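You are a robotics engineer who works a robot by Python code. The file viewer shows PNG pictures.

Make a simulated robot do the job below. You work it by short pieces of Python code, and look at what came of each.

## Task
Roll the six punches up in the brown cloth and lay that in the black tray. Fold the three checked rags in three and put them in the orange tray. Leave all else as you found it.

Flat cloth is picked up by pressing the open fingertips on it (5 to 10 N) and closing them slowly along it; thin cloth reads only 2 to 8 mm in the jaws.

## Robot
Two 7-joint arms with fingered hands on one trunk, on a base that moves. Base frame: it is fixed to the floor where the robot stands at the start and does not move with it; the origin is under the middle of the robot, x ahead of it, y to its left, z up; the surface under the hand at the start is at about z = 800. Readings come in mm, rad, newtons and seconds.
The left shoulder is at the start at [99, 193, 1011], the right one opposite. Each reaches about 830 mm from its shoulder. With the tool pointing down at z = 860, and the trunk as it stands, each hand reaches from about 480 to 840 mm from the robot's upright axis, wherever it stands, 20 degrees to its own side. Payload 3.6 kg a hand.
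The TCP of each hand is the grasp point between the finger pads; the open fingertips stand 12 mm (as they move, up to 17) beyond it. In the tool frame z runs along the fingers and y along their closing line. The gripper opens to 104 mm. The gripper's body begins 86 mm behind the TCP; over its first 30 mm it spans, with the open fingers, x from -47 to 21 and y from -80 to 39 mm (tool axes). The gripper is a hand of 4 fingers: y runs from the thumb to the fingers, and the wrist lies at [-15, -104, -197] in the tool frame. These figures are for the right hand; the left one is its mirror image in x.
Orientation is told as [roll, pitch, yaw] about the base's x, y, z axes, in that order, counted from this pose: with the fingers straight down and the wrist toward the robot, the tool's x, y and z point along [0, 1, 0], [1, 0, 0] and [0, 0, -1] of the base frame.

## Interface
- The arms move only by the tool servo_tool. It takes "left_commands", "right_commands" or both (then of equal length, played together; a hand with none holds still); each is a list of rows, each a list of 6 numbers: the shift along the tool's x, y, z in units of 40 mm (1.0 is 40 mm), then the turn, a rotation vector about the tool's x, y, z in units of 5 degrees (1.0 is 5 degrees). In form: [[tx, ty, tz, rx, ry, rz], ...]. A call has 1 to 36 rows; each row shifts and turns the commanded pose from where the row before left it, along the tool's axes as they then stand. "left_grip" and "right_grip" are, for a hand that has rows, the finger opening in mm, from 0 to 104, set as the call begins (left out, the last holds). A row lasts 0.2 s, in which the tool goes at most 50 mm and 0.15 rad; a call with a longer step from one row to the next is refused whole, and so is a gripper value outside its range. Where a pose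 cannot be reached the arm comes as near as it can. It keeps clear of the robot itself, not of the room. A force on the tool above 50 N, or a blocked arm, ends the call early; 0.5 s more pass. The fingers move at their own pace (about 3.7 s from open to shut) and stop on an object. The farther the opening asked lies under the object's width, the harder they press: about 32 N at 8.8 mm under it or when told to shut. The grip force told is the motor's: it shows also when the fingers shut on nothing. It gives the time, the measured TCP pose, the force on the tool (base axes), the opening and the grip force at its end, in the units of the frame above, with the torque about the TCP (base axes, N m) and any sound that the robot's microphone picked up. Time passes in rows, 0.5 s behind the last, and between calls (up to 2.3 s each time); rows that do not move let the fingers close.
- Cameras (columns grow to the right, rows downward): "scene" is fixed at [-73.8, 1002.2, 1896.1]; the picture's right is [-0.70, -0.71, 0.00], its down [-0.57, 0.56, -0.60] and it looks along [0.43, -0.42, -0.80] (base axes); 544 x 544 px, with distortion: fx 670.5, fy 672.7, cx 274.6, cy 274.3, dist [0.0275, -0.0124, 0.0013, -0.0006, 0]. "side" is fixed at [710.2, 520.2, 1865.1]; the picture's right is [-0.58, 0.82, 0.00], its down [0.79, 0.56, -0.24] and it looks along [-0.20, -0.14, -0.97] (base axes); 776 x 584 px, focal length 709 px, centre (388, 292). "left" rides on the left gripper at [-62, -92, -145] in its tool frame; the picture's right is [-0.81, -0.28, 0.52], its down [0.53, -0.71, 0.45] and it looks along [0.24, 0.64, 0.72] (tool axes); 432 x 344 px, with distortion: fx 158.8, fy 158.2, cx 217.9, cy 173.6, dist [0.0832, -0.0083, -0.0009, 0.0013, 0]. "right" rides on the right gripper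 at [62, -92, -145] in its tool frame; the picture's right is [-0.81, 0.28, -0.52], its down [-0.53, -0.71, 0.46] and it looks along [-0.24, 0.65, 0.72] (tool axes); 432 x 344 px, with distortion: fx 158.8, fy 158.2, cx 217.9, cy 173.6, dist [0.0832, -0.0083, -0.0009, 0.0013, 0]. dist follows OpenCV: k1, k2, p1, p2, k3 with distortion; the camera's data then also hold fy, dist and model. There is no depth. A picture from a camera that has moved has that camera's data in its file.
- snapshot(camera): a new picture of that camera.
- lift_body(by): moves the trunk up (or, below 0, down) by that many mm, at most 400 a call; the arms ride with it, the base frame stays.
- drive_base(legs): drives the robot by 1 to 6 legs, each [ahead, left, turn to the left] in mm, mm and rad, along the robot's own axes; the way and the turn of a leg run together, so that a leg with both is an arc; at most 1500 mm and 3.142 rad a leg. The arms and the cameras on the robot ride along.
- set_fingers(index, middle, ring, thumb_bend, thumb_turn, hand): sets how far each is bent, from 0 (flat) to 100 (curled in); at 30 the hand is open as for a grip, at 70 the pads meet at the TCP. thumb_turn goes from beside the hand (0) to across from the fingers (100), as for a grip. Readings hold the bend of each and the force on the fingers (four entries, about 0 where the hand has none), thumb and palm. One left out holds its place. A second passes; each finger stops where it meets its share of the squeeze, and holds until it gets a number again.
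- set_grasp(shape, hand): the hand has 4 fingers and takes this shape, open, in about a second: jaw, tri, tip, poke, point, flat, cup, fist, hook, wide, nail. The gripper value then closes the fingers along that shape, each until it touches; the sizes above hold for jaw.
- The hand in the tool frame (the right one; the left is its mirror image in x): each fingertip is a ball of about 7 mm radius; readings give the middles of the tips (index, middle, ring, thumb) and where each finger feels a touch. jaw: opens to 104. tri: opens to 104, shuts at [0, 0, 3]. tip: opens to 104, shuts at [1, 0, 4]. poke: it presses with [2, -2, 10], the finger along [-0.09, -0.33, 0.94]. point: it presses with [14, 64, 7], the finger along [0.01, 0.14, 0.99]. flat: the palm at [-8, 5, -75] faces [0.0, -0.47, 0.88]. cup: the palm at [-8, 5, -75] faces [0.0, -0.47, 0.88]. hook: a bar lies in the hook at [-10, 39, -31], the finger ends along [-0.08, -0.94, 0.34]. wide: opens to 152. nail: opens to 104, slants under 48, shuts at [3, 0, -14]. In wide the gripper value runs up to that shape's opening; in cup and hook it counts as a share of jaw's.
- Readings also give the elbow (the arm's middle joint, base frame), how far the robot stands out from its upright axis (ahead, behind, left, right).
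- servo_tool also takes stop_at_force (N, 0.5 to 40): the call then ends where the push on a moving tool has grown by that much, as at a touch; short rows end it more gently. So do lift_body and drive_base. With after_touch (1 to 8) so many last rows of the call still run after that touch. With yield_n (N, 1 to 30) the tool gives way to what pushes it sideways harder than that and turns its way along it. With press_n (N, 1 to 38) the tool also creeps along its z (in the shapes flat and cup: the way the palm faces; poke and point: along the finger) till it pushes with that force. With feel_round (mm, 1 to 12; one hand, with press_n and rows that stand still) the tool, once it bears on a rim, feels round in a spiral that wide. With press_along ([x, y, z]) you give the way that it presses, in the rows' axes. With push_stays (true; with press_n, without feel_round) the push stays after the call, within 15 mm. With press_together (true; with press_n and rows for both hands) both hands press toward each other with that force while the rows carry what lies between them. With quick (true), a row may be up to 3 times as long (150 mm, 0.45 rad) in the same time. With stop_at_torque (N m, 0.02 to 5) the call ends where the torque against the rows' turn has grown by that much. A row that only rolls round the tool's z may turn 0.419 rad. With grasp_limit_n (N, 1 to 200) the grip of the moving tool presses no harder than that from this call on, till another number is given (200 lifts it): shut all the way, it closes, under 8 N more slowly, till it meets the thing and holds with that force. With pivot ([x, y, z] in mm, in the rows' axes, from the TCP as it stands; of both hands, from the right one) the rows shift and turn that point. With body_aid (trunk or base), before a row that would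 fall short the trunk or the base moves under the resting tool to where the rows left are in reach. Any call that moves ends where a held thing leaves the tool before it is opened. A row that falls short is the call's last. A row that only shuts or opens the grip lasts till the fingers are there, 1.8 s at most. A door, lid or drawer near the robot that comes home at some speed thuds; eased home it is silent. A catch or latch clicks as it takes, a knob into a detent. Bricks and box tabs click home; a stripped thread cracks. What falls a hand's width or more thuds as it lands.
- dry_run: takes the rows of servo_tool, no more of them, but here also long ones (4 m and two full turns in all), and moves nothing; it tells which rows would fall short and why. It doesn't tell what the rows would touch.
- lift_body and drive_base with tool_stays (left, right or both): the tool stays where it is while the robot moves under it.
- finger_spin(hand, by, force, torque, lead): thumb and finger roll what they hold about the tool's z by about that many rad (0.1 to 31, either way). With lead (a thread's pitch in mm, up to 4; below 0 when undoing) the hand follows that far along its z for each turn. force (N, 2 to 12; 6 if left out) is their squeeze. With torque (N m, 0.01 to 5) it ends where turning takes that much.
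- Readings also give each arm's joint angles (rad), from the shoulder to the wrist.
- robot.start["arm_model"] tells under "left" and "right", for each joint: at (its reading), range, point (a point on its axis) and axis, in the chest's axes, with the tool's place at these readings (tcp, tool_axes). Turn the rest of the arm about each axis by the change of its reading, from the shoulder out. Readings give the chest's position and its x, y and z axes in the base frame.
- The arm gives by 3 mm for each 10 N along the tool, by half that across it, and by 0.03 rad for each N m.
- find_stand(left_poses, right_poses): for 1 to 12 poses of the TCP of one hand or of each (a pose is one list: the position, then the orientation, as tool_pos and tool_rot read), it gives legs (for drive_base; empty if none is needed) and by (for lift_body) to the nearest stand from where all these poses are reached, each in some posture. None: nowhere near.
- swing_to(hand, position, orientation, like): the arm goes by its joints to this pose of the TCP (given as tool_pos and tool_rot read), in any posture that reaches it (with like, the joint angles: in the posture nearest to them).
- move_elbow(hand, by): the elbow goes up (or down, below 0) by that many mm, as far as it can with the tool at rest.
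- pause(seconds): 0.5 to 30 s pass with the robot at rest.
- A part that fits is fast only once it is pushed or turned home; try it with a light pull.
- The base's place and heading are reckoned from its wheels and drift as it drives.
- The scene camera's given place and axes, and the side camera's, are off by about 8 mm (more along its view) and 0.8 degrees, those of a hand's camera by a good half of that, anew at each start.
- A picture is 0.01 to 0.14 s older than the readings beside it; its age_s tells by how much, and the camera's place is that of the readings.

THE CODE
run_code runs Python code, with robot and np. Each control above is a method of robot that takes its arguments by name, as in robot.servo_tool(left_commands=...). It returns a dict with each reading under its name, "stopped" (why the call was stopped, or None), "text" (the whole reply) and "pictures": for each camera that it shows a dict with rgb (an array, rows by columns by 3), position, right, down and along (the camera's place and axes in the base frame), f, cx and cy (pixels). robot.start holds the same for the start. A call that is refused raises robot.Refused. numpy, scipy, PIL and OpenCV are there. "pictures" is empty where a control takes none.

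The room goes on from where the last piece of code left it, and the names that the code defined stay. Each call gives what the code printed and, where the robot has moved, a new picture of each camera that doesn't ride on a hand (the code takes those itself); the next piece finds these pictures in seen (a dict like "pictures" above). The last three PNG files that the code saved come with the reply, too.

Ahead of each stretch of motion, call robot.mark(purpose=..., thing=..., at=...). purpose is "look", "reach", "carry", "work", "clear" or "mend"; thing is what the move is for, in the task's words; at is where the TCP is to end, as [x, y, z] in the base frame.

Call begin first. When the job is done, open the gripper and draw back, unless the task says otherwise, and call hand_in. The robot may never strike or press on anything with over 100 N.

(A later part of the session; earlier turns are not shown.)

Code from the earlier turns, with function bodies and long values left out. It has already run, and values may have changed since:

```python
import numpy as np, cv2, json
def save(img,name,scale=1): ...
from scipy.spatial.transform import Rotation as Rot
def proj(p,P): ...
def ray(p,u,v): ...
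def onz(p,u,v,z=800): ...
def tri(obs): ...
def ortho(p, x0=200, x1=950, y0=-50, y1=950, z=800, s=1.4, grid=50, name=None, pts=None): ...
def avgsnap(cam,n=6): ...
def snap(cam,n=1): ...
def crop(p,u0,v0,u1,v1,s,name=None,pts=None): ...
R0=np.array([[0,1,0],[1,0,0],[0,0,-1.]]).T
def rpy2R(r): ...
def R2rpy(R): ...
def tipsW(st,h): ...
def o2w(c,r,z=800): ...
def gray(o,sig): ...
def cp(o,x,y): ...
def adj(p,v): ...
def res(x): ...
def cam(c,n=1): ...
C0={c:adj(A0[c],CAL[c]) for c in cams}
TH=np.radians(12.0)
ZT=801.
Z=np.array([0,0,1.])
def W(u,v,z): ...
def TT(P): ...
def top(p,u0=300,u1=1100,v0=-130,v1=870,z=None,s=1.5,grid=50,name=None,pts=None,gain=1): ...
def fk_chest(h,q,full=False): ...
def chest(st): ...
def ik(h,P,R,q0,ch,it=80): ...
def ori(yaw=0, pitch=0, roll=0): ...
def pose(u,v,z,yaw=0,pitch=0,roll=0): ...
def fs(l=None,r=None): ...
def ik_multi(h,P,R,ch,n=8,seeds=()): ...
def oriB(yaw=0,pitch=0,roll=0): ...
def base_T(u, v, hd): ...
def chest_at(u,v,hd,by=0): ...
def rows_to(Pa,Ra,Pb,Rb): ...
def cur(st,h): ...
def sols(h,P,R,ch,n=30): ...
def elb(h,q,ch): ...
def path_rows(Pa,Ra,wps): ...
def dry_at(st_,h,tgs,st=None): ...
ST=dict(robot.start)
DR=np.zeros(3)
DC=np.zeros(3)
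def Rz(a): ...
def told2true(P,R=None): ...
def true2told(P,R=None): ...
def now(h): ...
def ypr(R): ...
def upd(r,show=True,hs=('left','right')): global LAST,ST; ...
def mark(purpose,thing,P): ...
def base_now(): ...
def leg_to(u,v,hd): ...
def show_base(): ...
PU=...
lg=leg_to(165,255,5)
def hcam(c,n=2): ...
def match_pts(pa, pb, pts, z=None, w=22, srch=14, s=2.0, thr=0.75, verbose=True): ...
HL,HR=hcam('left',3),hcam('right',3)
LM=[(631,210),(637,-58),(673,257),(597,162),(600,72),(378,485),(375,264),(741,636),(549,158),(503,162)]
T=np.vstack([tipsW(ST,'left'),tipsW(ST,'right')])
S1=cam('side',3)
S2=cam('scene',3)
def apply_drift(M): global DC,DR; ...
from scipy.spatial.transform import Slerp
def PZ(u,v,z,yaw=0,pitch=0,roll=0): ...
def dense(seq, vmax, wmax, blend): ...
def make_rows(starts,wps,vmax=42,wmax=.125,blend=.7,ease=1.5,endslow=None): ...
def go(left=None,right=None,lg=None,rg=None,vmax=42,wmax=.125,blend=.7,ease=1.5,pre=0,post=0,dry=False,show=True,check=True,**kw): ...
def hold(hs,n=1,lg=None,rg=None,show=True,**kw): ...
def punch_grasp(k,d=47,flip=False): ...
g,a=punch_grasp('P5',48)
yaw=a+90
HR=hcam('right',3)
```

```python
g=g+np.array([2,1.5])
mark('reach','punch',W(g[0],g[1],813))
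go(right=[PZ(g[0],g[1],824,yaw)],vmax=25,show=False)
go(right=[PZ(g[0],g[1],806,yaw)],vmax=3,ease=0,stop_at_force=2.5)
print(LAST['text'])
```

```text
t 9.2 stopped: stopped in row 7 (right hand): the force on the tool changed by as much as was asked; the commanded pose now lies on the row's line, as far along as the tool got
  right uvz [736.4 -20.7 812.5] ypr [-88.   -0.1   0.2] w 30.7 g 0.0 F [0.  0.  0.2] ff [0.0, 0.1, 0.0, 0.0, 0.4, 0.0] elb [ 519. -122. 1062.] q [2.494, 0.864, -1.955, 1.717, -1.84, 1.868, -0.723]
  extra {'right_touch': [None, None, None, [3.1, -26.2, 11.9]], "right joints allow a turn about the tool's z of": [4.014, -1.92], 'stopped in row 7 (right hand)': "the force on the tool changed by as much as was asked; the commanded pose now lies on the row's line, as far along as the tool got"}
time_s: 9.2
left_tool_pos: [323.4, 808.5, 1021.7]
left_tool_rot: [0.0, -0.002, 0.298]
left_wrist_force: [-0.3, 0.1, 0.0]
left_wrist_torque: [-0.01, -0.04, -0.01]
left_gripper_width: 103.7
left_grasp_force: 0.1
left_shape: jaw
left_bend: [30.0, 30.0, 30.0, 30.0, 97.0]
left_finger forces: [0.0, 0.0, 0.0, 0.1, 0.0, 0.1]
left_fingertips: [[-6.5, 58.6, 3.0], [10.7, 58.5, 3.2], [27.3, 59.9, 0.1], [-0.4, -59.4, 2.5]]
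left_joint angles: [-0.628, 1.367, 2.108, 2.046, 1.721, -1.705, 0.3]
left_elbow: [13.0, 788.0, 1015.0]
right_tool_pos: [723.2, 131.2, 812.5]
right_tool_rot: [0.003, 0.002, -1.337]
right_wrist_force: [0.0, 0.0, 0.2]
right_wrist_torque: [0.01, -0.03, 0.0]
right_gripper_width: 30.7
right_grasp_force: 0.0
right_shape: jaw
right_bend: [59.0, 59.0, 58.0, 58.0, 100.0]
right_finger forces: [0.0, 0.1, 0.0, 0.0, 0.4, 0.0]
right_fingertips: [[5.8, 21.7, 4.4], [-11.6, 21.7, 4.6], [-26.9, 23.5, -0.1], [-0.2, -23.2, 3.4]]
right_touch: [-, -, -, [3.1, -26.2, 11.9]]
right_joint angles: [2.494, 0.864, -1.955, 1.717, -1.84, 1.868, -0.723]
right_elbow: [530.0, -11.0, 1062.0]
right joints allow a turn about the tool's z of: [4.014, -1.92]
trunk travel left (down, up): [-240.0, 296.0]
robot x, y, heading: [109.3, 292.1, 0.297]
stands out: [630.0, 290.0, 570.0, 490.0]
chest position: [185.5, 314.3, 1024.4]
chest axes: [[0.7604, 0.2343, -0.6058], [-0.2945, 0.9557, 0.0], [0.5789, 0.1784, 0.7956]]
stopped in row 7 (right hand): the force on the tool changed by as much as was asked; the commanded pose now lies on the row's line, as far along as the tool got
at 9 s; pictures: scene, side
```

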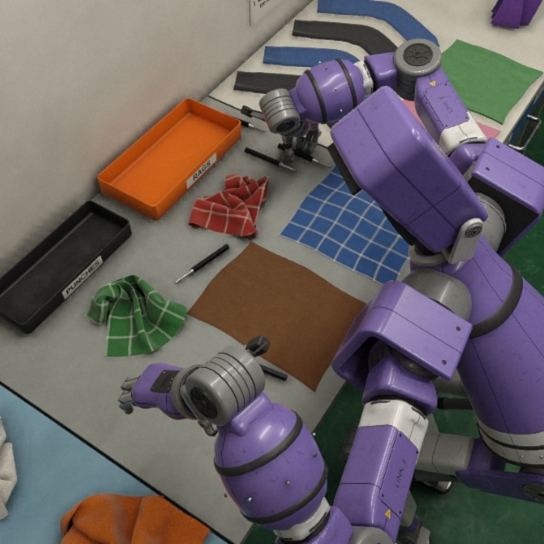

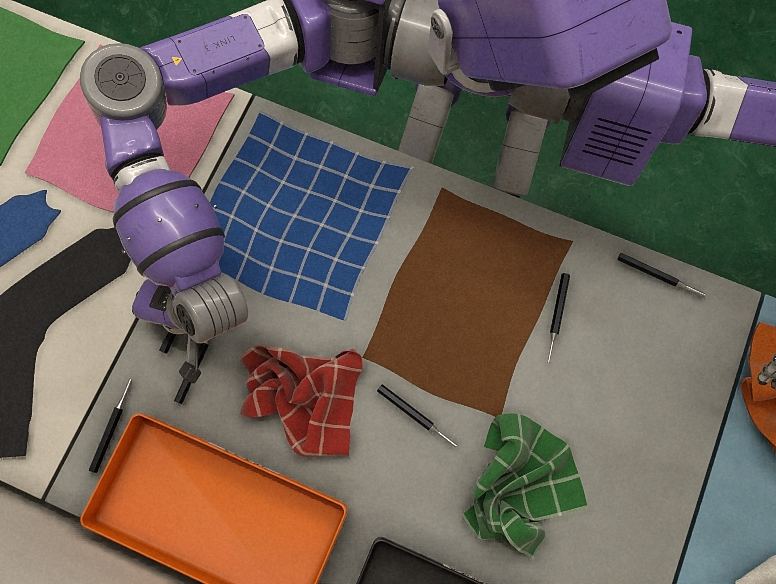

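```python
ZT=800.5
hold(['right'],1,rg=0,grasp_limit_n=14)
print(ST['right_fingertips'])
if ST['right_gripper_width']>6:
    mark('carry','punch',W(490,375,822))
    go(right=[PZ(g[0],g[1],850,yaw)],vmax=14)
    HR=hcam('right',2);crop(HR,110,130,300,300,5,'a.png')
    print(ST['right_wrist_torque'])
```

```text
t 10.9 stopped: None
  right uvz [736.5 -20.3 813.1] ypr [-88.   -0.1   0.2] w 11.3 g 4.5 F [0.  0.7 2.2] ff [2.4, 0.2, 1.5, 0.1, 4.7, 0.0] elb [ 519. -122. 1062.] q [2.494, 0.864, -1.955, 1.717, -1.84, 1.869, -0.723]
  extra {'left_mean force': [-0.2, -0.08, 0.05], 'right_mean force': [-0.03, 0.17, 1.39], 'right_touch': [[6.8, 6.9, 5.2], None, [-27.6, 3.9, 2.9], [0.2, -6.9, 6.5]], "right joints allow a turn about the tool's z of": [4.014, -1.92]}
[[5.7, 11.6, 4.3], [-11.4, 11.9, 3.1], [-27.3, 9.1, 0.3], [0.2, -11.9, 3.2]]
t 12.0 stopped: stopped in row 4 (right hand): the held thing left the tool; the commanded pose is now the measured one
  right uvz [735.8 -21.7 843.3] ypr [-88.1   0.2  -0.2] w 4.8 g 0.0 F [ 0.  -0.3  0. ] ff [0.1, 0.1, 0.0, 0.1, 0.0, 0.0] elb [ 515. -119. 1084.] q [2.592, 0.85, -2.004, 1.707, -1.778, 1.885, -0.752]
  extra {"right joints allow a turn about the tool's z of": [4.014, -1.92], 'stopped in row 4 (right hand)': 'the held thing left the tool; the commanded pose is now the measured one'}
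[0.05, 0.02, 0.0]
at 12 s; pictures: scene, side, a.png
```

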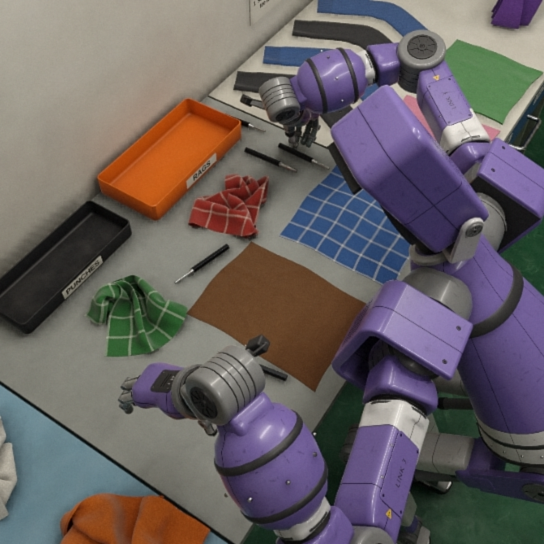

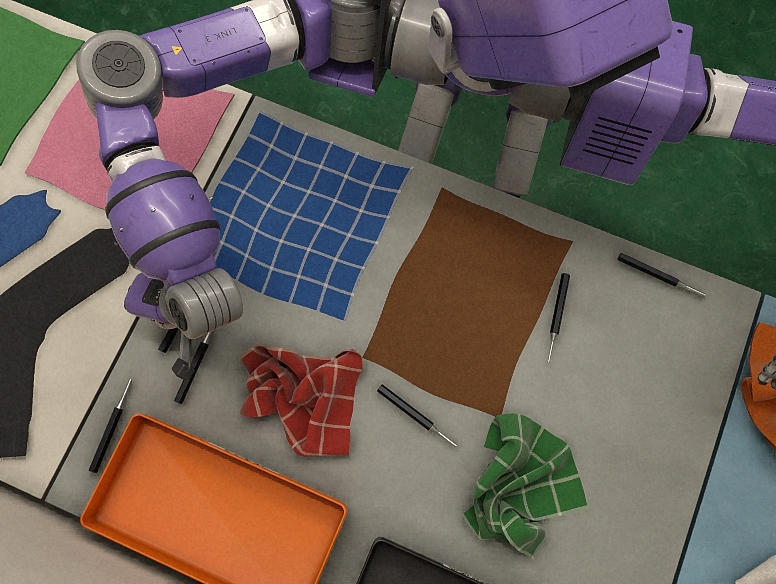

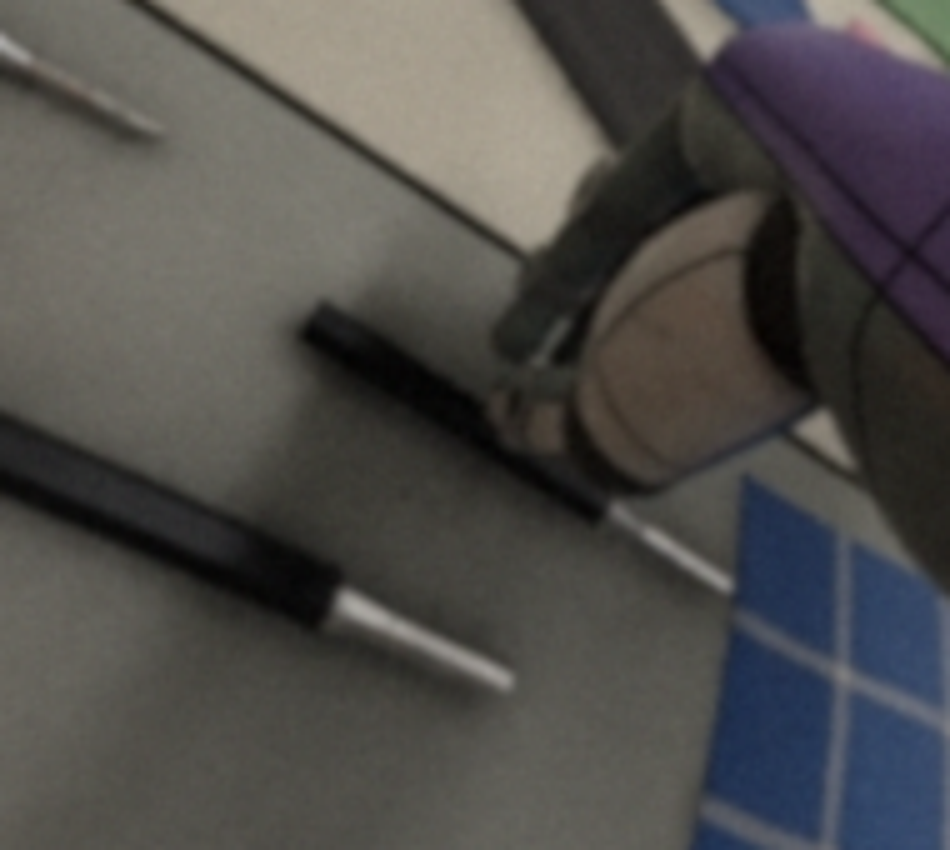

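```python
mark('mend','punch',W(g[0],g[1],800))
upd(robot.set_grasp(shape='nail',hand='right'),hs=['right']);print(ST['right_fingertips'])
g,a=punch_grasp('P5',53);g=g+np.array([2,1.5])
go(right=[PZ(g[0]-3,g[1],826,yaw)],rg=24,vmax=3,ease=0,post=4)
print(ST['right_fingertips'],ST['right_bend'])
HR=hcam('right',3);S2=cam('scene',3)
save(np.hstack([crop(HR,110,130,300,300,4),crop(S2,250,90,335,175,8)]),'a.png')
top(HR,620,860,-90,70,z=ZT+6,s=4,grid=25,name='b.png',pts=[PU['P5'][0],PU['P5'][1],PU['P4'][0],PU['P4'][1]]);
```

```text
t 12.9 stopped: None
  right uvz [736.1 -21.8 843.2] ypr [-88.    0.2  -0.2] w 94.3 g 0.1 F [-0.  -0.1 -0.2] ff [0.0, 0.0, 0.1, 0.0, 0.1, 0.0] elb [ 515. -119. 1084.] q [2.592, 0.85, -2.004, 1.707, -1.778, 1.887, -0.752]
[[1.0, 52.6, 3.5], [-8.4, -5.1, -43.9], [-25.3, -8.4, -54.2], [0.1, -57.2, 1.9]]
t 15.6 stopped: None
  right uvz [727.9 -21.1 825.7] ypr [-88.    0.2  -0.2] w 24.4 g 0.1 F [ 0.2 -0.1  0.1] ff [0.0, 0.1, 0.1, 0.0, 0.0, 0.0] elb [ 515. -123. 1076.] q [2.562, 0.866, -2.011, 1.749, -1.794, 1.869, -0.712]
  extra {'left_mean force': [0.02, 0.05, 0.11], 'right_mean force': [0.09, -0.18, 0.03], "right joints allow a turn about the tool's z of": [4.014, -1.92]}
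[[3.1, 18.8, -13.6], [-8.7, -4.2, -47.1], [-24.5, -7.4, -54.8], [1.9, -19.6, -14.9]] [72.0, 93.0, 95.0, 50.0, 100.0]
at 16 s; pictures: scene, side, a.png, b.png
```

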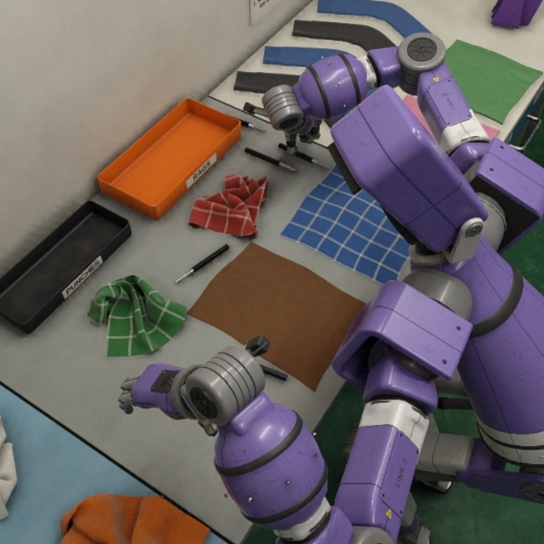

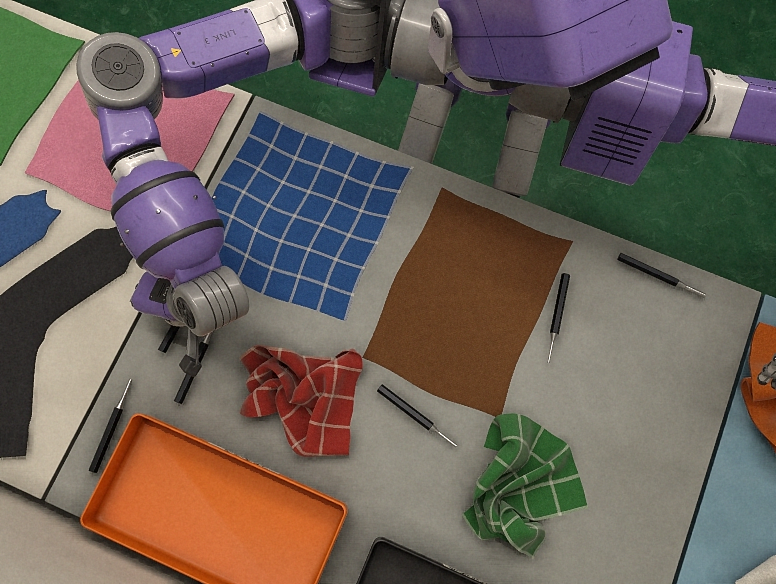

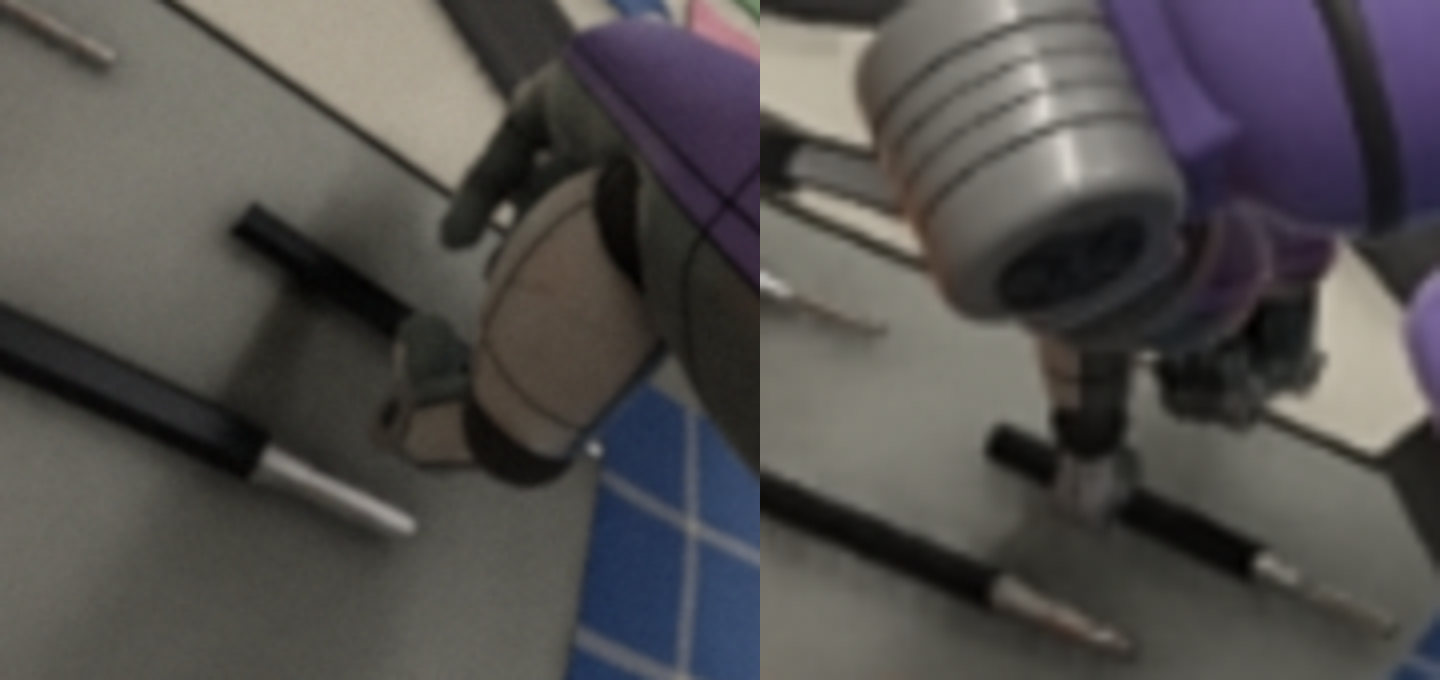

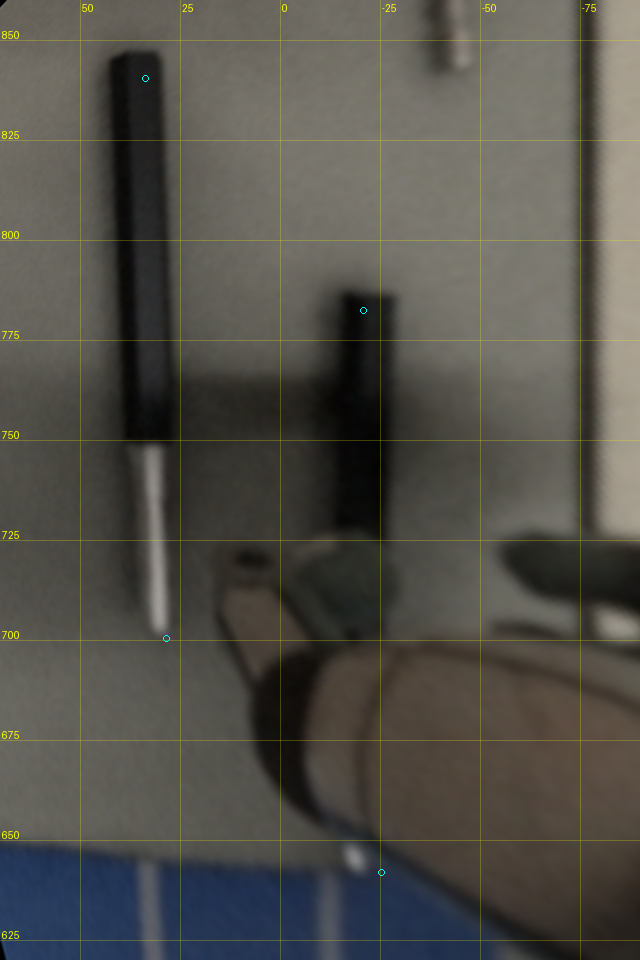

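```python
yaw=-91.
def nailpose(u,v,z,yaw,pitch=0,roll=0,h='right'):
    # pose with the middle between the nail tips at (u,v,z)
    R=ori(yaw,pitch,roll);return (W(u,v,z)-R@np.array([2.5 if h=='right' else -2.5,-.3,-14.2]),R)
mark('reach','punch',nailpose(731,-20.7,808,yaw)[0])
go(right=[nailpose(731,-20.7,814,yaw)],vmax=12,show=False)
hold(['right'],6,press_n=3)
print(ST['right_fingertips'])
hold(['right'],4,rg=0,grasp_limit_n=5,press_n=3)
print(ST['right_fingertips'])
```

```text
t 18.2 stopped: None
  right uvz [728.7 -20.8 793.9] ypr [-90.9  -0.    0. ] w 24.4 g 0.1 F [ 0.1 -0.6  0.3] ff [0.0, 0.1, 0.0, 0.0, 0.5, 0.0] elb [ 521. -119. 1062.] q [2.492, 0.852, -2.019, 1.723, -1.81, 1.831, -0.644]
  extra {'left_mean force': [0.01, 0.03, 0.09], 'right_mean force': [0.09, -0.41, 0.25], 'right_touch': [None, None, None, [0.0, -48.5, -15.5]], "right joints allow a turn about the tool's z of": [4.014, -2.094]}
[[3.1, 18.8, -13.6], [-8.7, -4.2, -47.1], [-24.5, -7.4, -54.8], [1.9, -19.6, -14.9]]
t 20.3 stopped: None
  right uvz [728.8 -20.6 793.2] ypr [-90.8   0.1   0.1] w 10.9 g 5.6 F [ 0.2 -0.5  2.6] ff [5.5, 0.0, 0.0, 0.1, 4.3, 0.1] elb [ 521. -119. 1061.] q [2.491, 0.85, -2.019, 1.723, -1.812, 1.829, -0.641]
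  extra {'left_mean force': [0.03, 0.0, 0.11], 'right_mean force': [0.1, -0.69, 2.89], 'right_touch': [[4.1, 8.1, -12.2], None, None, [2.8, -7.8, -14.5]], "right joints allow a turn about the tool's z of": [4.014, -2.094]}
[[3.0, 10.5, -14.1], [-8.4, -2.7, -55.9], [-24.9, -5.0, -64.3], [2.6, -12.3, -16.0]]
at 20 s; pictures: scene, side
```

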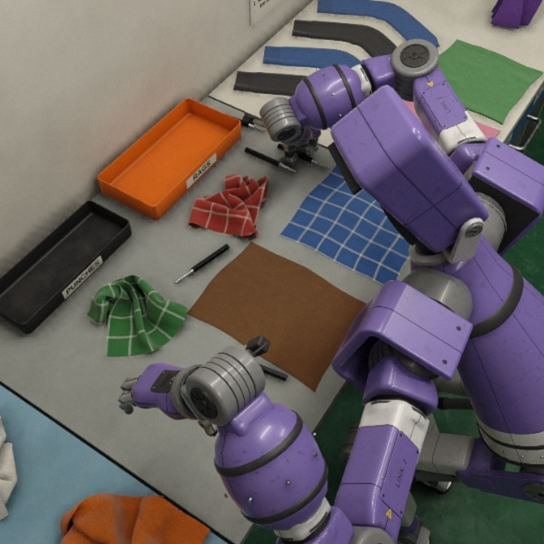

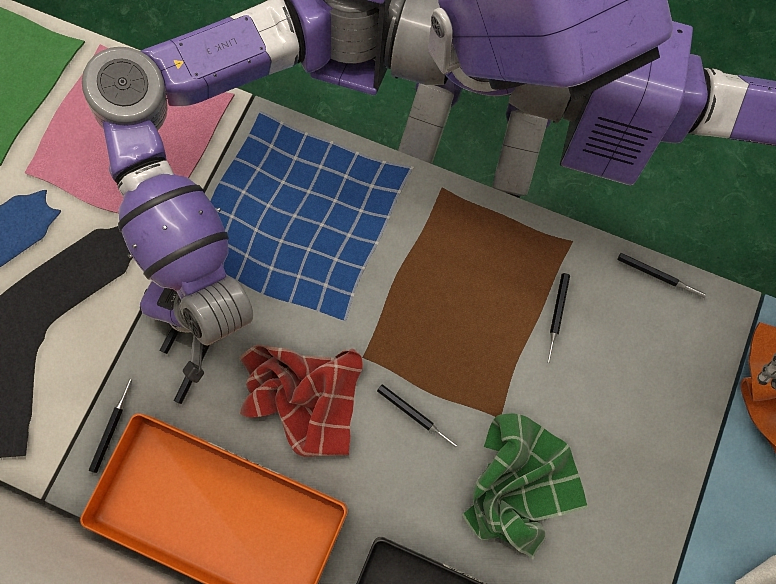

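```python
mark('carry','punch',W(490,375,805))
P,R=now('right')
go(right=[(P+Z*40,R)],vmax=8,ease=0)
print(ST['right_fingertips'],ST['right_wrist_torque'])
HR=hcam('right',3);S2=cam('scene',3)
save(np.hstack([crop(HR,110,130,300,300,4),crop(S2,250,90,335,175,8)]),'a.png')
```

```text
t 21.7 stopped: None
  right uvz [728.5 -20.3 832.8] ypr [-90.9  -0.    0. ] w 8.0 g 5.5 F [-0.2 -0.4 -1.1] ff [3.6, 0.0, 0.0, 0.1, 3.6, 0.0] elb [ 516. -121. 1076.] q [2.557, 0.859, -1.983, 1.724, -1.773, 1.902, -0.684]
  extra {'right_touch': [[1.6, 5.3, -9.3], None, None, [5.0, -7.9, -9.6]], "right joints allow a turn about the tool's z of": [4.014, -1.92]}
[[3.3, 9.7, -13.5], [-9.5, -3.6, -57.1], [-24.9, -5.0, -64.3], [3.1, -13.6, -14.8]] [0.05, -0.02, 0.01]
at 22 s; pictures: scene, side, a.png
```

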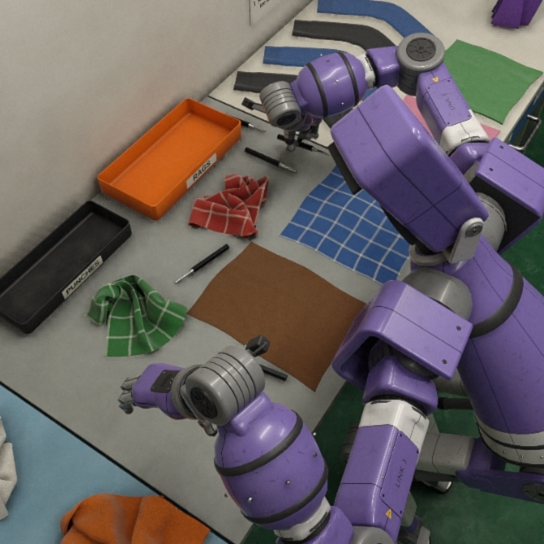

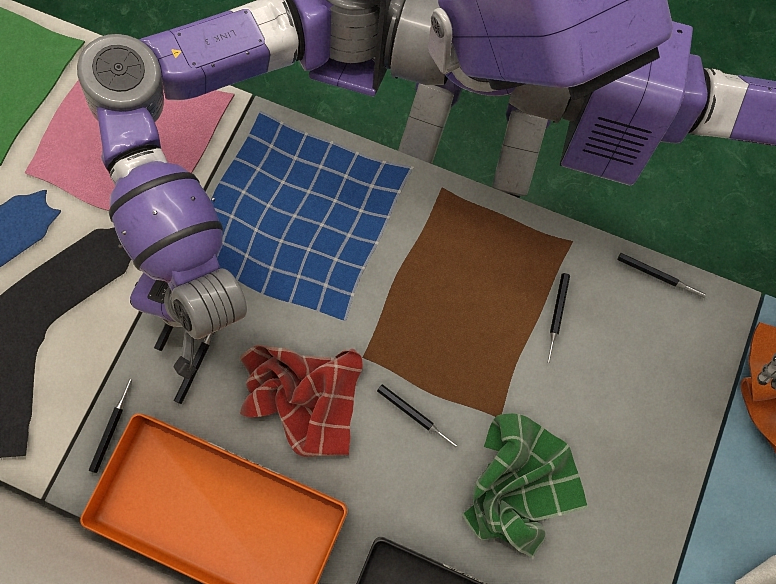

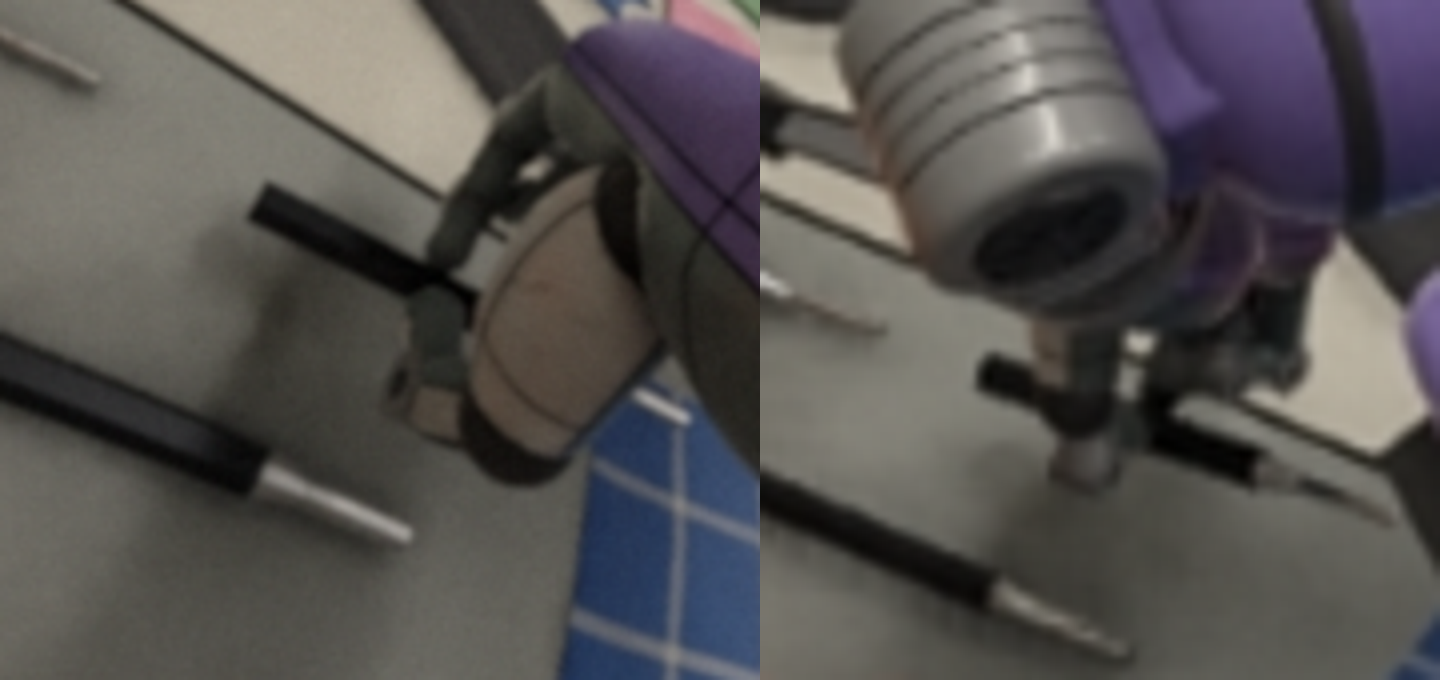

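```python
def cpx(o,s,x,y): return (o[0]+x/s-.5,o[1]+y/s-.5)
bt,e1=tri([(HR,*cpx((110,130),4,257,200)),(S2,*cpx((250,90),8,985-760,373))])
tp,e2=tri([(HR,*cpx((110,130),4,689,419)),(S2,*cpx((250,90),8,1393-760,521))])
P,R=now('right')
print(TT(bt).round(1),e1,TT(tp).round(1),e2,np.linalg.norm(bt-tp));print(R.T@(bt-P),R.T@(tp-P))
```

```text
[786.3 -21.2 833.3] [np.float64(1.196729568285473), np.float64(1.196729568285491)] [644.9 -17.6 851.2] [np.float64(0.5359797644363459), np.float64(0.5359797644363392)] 142.5065963244422
[ 5.77609252e+01 -4.06796622e-02 -4.78639553e-01] [-83.61259695  -1.36466488 -18.36450771]
at 22 s; pictures: none, as the robot has not moved
```

```python
tgt=nailpose(486,383,817,0.5,-18)
mark('carry','punch',tgt[0])
go(right=[nailpose(690,10,868,-85),nailpose(520,300,868,-15,-14),nailpose(486,383,850,0.5,-18),tgt],vmax=30,wmax=.1,ease=3)
print(ST['right_fingertips'])
```

```text
t 26.4 stopped: None
  right uvz [483.  381.2 802.5] ypr [  0.1 -17.9   0.1] w 8.0 g 4.8 F [ 0.6 -0.1 -0.5] ff [3.7, 0.0, 0.0, 0.0, 3.5, 0.1] elb [ 584.  118. 1078.] q [2.438, 0.051, -1.688, 2.164, -1.719, 1.56, -0.927]
  extra {'right_touch': [[0.7, 5.1, -9.5], None, None, [3.2, -8.1, -8.9]], "right joints allow a turn about the tool's z of": [4.887, -1.571]}
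[[3.3, 9.7, -13.5], [-9.5, -3.6, -57.1], [-24.9, -5.0, -64.3], [3.1, -13.6, -14.8]]
at 26 s; pictures: scene, side
```

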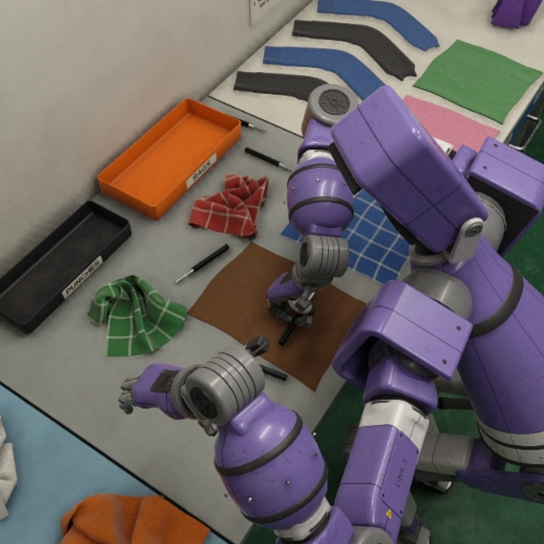

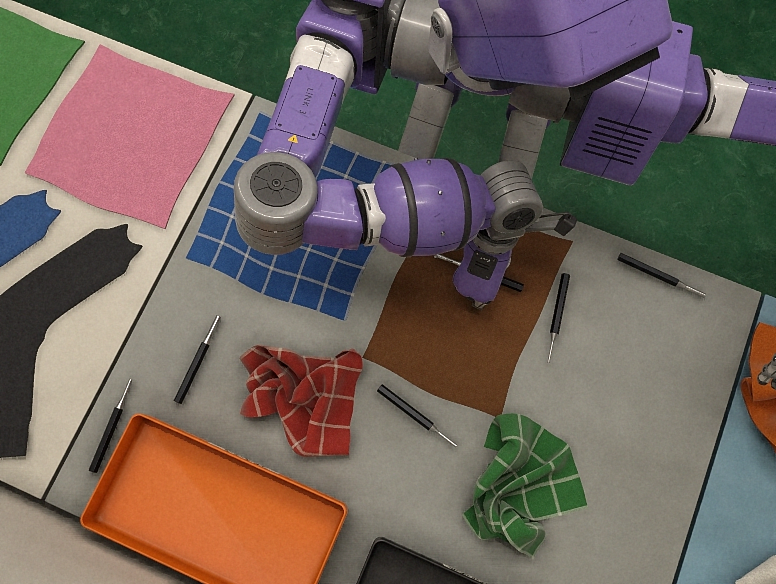

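```python
def find_handle(p,k,z=None,s=4,thr=None,name=None):
    b,t=map(np.array,PU[k]);e=(t-b)/np.linalg.norm(t-b);c=b+e*47
    im=top(p,c[0]-70,c[0]+70,c[1]-70,c[1]+70,z=ZT+6 if z is None else z,s=s,grid=0)
    g=cv2.GaussianBlur(im.max(2).astype(np.float32),(0,0),1.5)
    bg=np.median(g);m=(g<(thr or .62*bg)).astype(np.uint8)
    m=cv2.morphologyEx(m,cv2.MORPH_OPEN,np.ones((9,9),np.uint8))
    n,lab=cv2.connectedComponents(m);ys,xs=np.nonzero(m);i=np.argmin((ys-70*s)**2+(xs-70*s)**2);ys,xs=np.nonzero(lab==lab[ys[i],xs[i]])
    Q=np.stack([c[0]+70-(ys+.5)/s,c[1]+70-(xs+.5)/s],1);m0=Q.mean(0);ax=np.linalg.svd(Q-m0,full_matrices=False)[2][0];ax*=np.sign(ax@e)
    l=(Q-m0)@ax;w=(Q-m0)@np.array([-ax[1],ax[0]]);lo,hi=np.percentile(l,[.3,99.7])
    mid=m0+ax*(lo+hi)/2
    print(k,'mid',mid.round(1),'len',round(hi-lo,1),'wid',round(np.ptp(np.percentile(w,[1,99])),1),'ang',round(np.degrees(np.arctan2(ax[1],ax[0])),1))
    return (mid-ax*47.5,mid+ax*93)
S1=cam('side',3)
for k in('P4','P6','P3','P2','P1'): PU[k]=find_handle(S1,k)
g,a=punch_grasp('P4',50);yaw=a+90
hold(['right'],1,rg=24,show=False)
tg=nailpose(g[0]+1.5,g[1]+1,845,yaw)
mark('reach','punch',tg[0])
go(right=[nailpose(488,381,865,0,-18),nailpose(560,280,880,-25,-10),nailpose(g[0]-40,g[1]+30,880,yaw+10),tg],rg=24)
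HR=hcam('right',3);find_handle(HR,'P4');S1=cam('side',3)
save(np.hstack([top(HR,680,880,-60,100,z=ZT+6,s=4,grid=25,pts=PU['P4']),top(S1,400,600,250,490,z=ZT+8,s=4,grid=25)]),'a.png')
```

```text
P4 mid [793.6  32.6] len 95.3 wid 13.8 ang -179.2
P6 mid [930.7 -35. ] len 97.4 wid 21.1 ang -173.9
P3 mid [719.4 343.1] len 94.8 wid 5.0 ang 76.0
P2 mid [478.  500.3] len 95.8 wid 13.3 ang 9.1
P1 mid [375.3 606.5] len 96.6 wid 13.6 ang 86.5
t 31.4 stopped: None
  right uvz [791.9  33.7 830.7] ypr [-88.6   0.1  -0.1] w 23.7 g 0.1 F [-0.1 -0.3  0.1] ff [0.0, 0.0, 0.0, 0.1, 0.1, 0.0] elb [ 561.  -51. 1075.] q [2.491, 0.597, -1.967, 1.389, -1.756, 1.848, -0.794]
  extra {"right joints allow a turn about the tool's z of": [1.047, -2.094]}
P4 mid [784.4  42.6] len 120.1 wid 39.0 ang 173.7
at 31 s; pictures: scene, side, a.png
```

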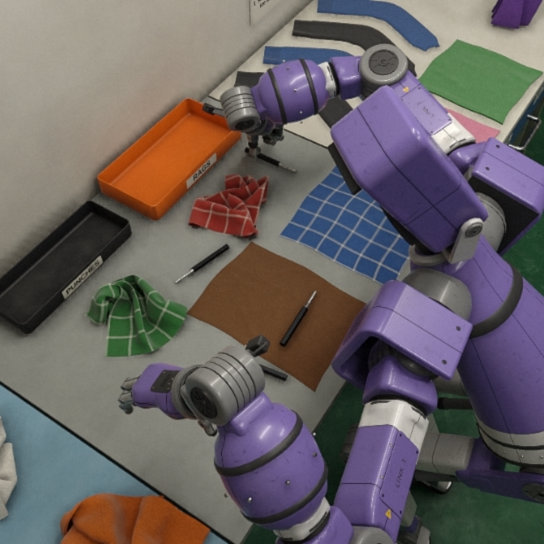

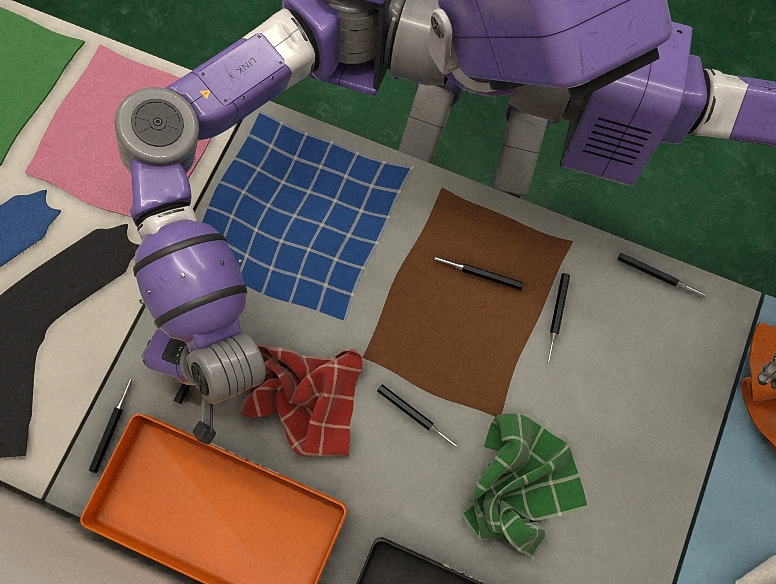

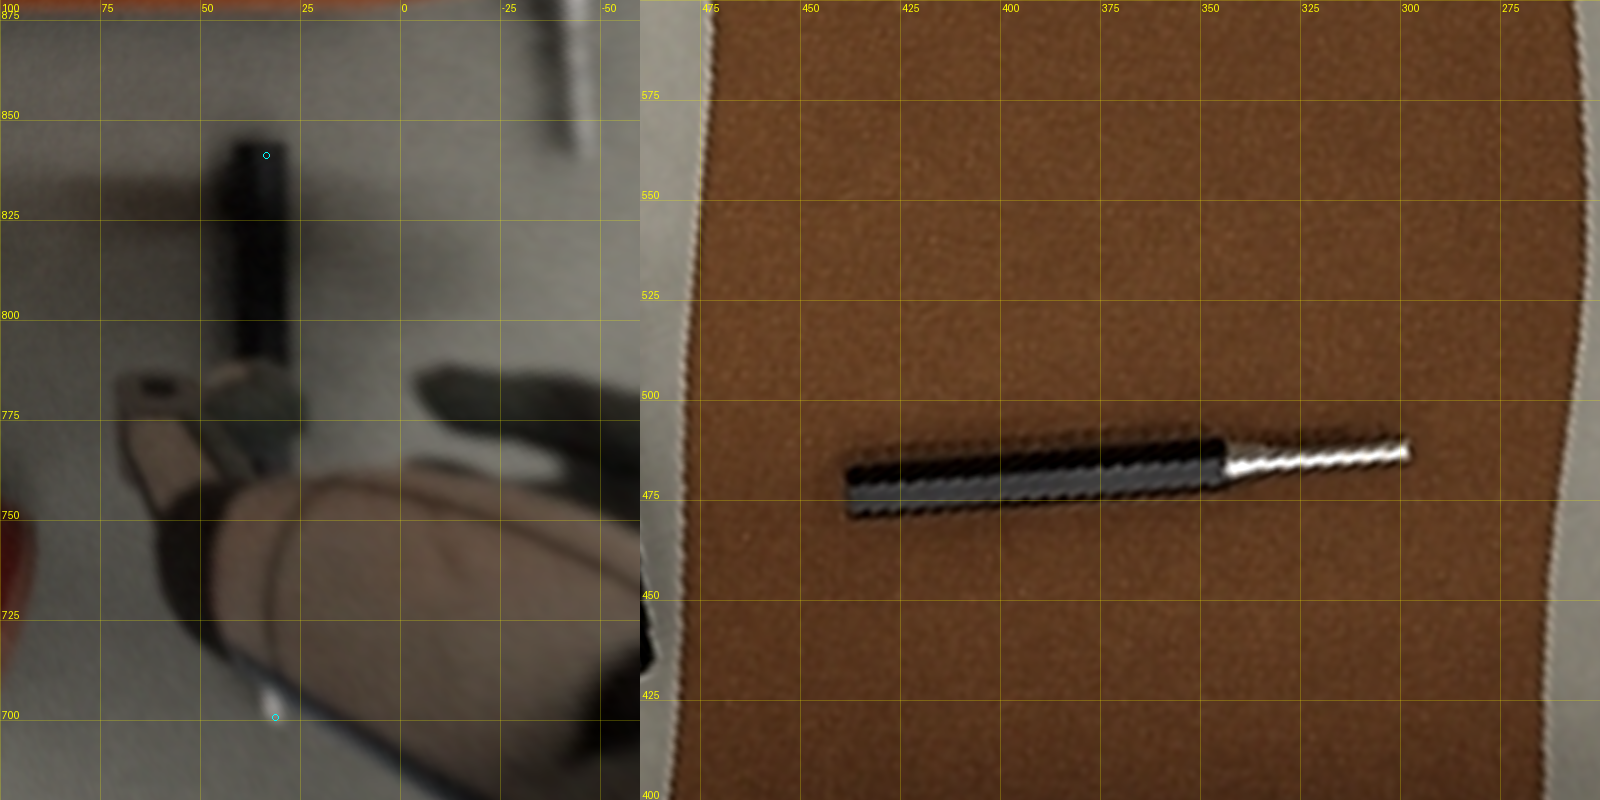

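```python
def nail_pick(h,u,v,yaw,lift=40):
    k='left' if h=='left' else 'right';gk='lg' if h=='left' else 'rg'
    mark('reach','punch',nailpose(u,v,808,yaw,h=h)[0])
    go(**{k:[nailpose(u,v,811.5,yaw,h=h)]},vmax=20,show=False)
    hold([h],5,press_n=3)
    hold([h],4,grasp_limit_n=5,press_n=3,**{gk:0})
    P,R=now(h)
    if ST[h+'_gripper_width']<5: print('empty');return False
    mark('carry','punch',W(500,375,805))
    go(**{k:[(P+Z*lift,R)]},vmax=8,ease=0)
    return LAST['stopped'] is None
nail_pick('right',794,34.2,-89.2)
HR=hcam('right',3);S2=cam('scene',3)
save(np.hstack([crop(HR,110,130,300,300,4),crop(S2,225,100,310,185,8)]),'a.png')
```

```text
t 33.9 stopped: None
  right uvz [791.7  34.6 793.6] ypr [-89.5   0.1   0.1] w 24.4 g 0.1 F [-0.5 -0.7  2.7] ff [2.1, 0.1, 0.0, 0.0, 0.4, 0.1] elb [ 565.  -49. 1056.] q [2.421, 0.59, -1.977, 1.382, -1.784, 1.799, -0.744]
  extra {'left_mean force': [-0.15, 0.1, 0.15], 'right_mean force': [-0.18, -0.61, 1.31], 'right_touch': [[5.8, 14.9, -7.0], None, None, [3.4, -19.7, -6.3]], "right joints allow a turn about the tool's z of": [1.047, -2.094]}
t 35.9 stopped: None
  right uvz [791.5  34.2 793.5] ypr [-89.5   0.1   0.1] w 10.3 g 5.3 F [-0.9 -1.2  3.2] ff [6.6, 0.0, 0.0, 0.0, 4.0, 0.1] elb [ 565.  -49. 1056.] q [2.421, 0.592, -1.977, 1.384, -1.782, 1.799, -0.744]
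  extra {'left_mean force': [-0.16, 0.08, 0.19], 'right_mean force': [-0.19, -1.48, 3.01], 'right_touch': [[5.0, 9.4, -11.6], None, None, [2.7, -7.9, -12.5]], "right joints allow a turn about the tool's z of": [1.047, -2.094]}
t 37.4 stopped: None
  right uvz [791.9  34.6 831.6] ypr [-89.5  -0.    0.1] w 7.8 g 4.5 F [-0.1 -0.3 -1.1] ff [4.5, 0.0, 0.1, 0.1, 3.9, 0.1] elb [ 561.  -49. 1078.] q [2.505, 0.588, -1.99, 1.384, -1.733, 1.84, -0.778]
  extra {'right_touch': [[0.9, 5.0, -9.5], None, None, [1.0, -7.8, -9.0]], "right joints allow a turn about the tool's z of": [1.047, -2.094]}
at 37 s; pictures: scene, side, a.png
```

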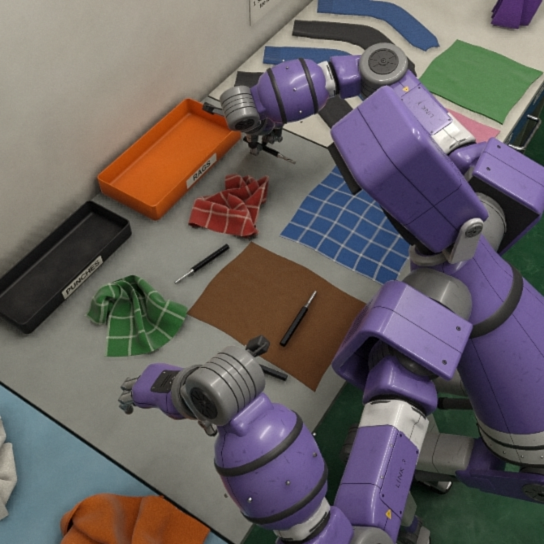

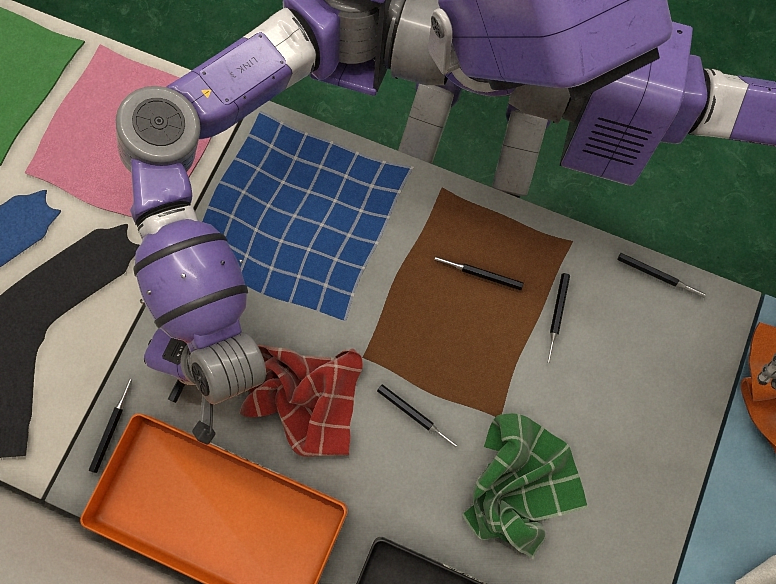

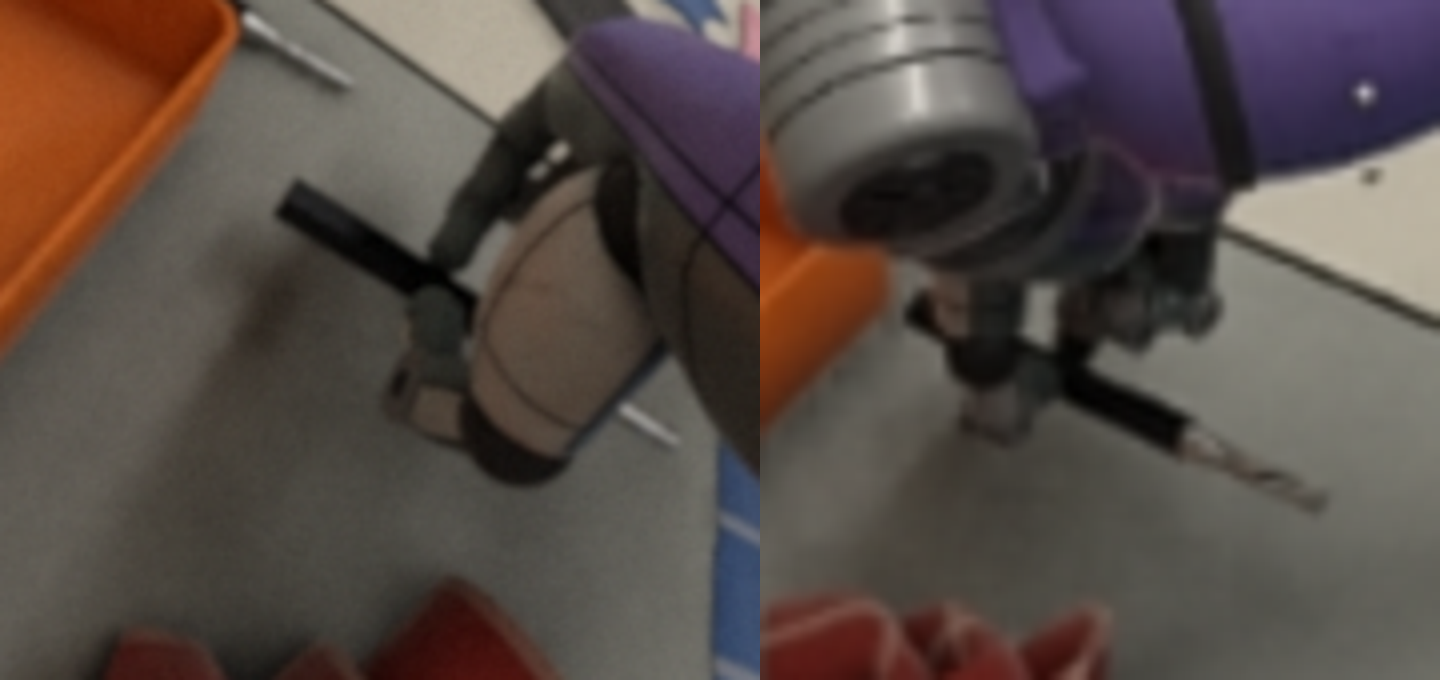

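```python
tgt=nailpose(502.5,388,819,2,-18)
mark('carry','punch',tgt[0])
go(right=[nailpose(770,30,880,-88),nailpose(640,90,885,-60,-5),nailpose(530,310,868,-10,-15),nailpose(502.5,388,850,2,-18),tgt],vmax=32,wmax=.1,ease=3)
hold(['right'],1,rg=24,show=False)
PU['P6']=((977,-33.7),(837,-45.7))
g,a=punch_grasp('P6',129);yaw=a+90
tg=nailpose(g[0]+1.5,g[1]+1.5,850,yaw)
mark('reach','punch',tg[0])
go(right=[nailpose(505,386,865,2,-18),nailpose(570,270,880,-25,-10),nailpose(g[0]-50,g[1]+25,885,yaw+10),tg],rg=20)
HR=hcam('right',3);S1=cam('side',3)
save(np.hstack([top(HR,780,980,-110,50,z=ZT+6,s=4,grid=25,pts=PU['P6']),top(S1,400,600,250,490,z=ZT+8,s=4,grid=25)]),'a.png')
save(HR['rgb'],'b.png',2.5)
```

```text
t 42.2 stopped: None
  right uvz [497.9 385.3 805.4] ypr [  1.8 -18.1   0.1] w 6.7 g 5.1 F [ 0.5 -0.2 -0.8] ff [4.6, 0.1, 0.0, 0.1, 3.8, 0.0] elb [ 582.  114. 1089.] q [2.482, 0.065, -1.71, 2.121, -1.696, 1.503, -1.009]
  extra {'right_touch': [[1.2, 3.6, -8.3], None, None, [1.8, -8.2, -8.9]], "right joints allow a turn about the tool's z of": [4.887, -1.571]}
t 47.8 stopped: None
  right uvz [848.  -43.7 836.8] ypr [-84.9  -0.    0.1] w 20.4 g 0.0 F [-0.3 -0.3  0.3] ff [0.1, 0.0, 0.0, 0.0, 0.0, 0.0] elb [ 560.  -57. 1066.] q [2.463, 0.616, -1.983, 1.087, -1.855, 1.7, -1.147]
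  extra {"right joints allow a turn about the tool's z of": [0.524, -1.745]}
at 48 s; pictures: scene, side, a.png, b.png
```

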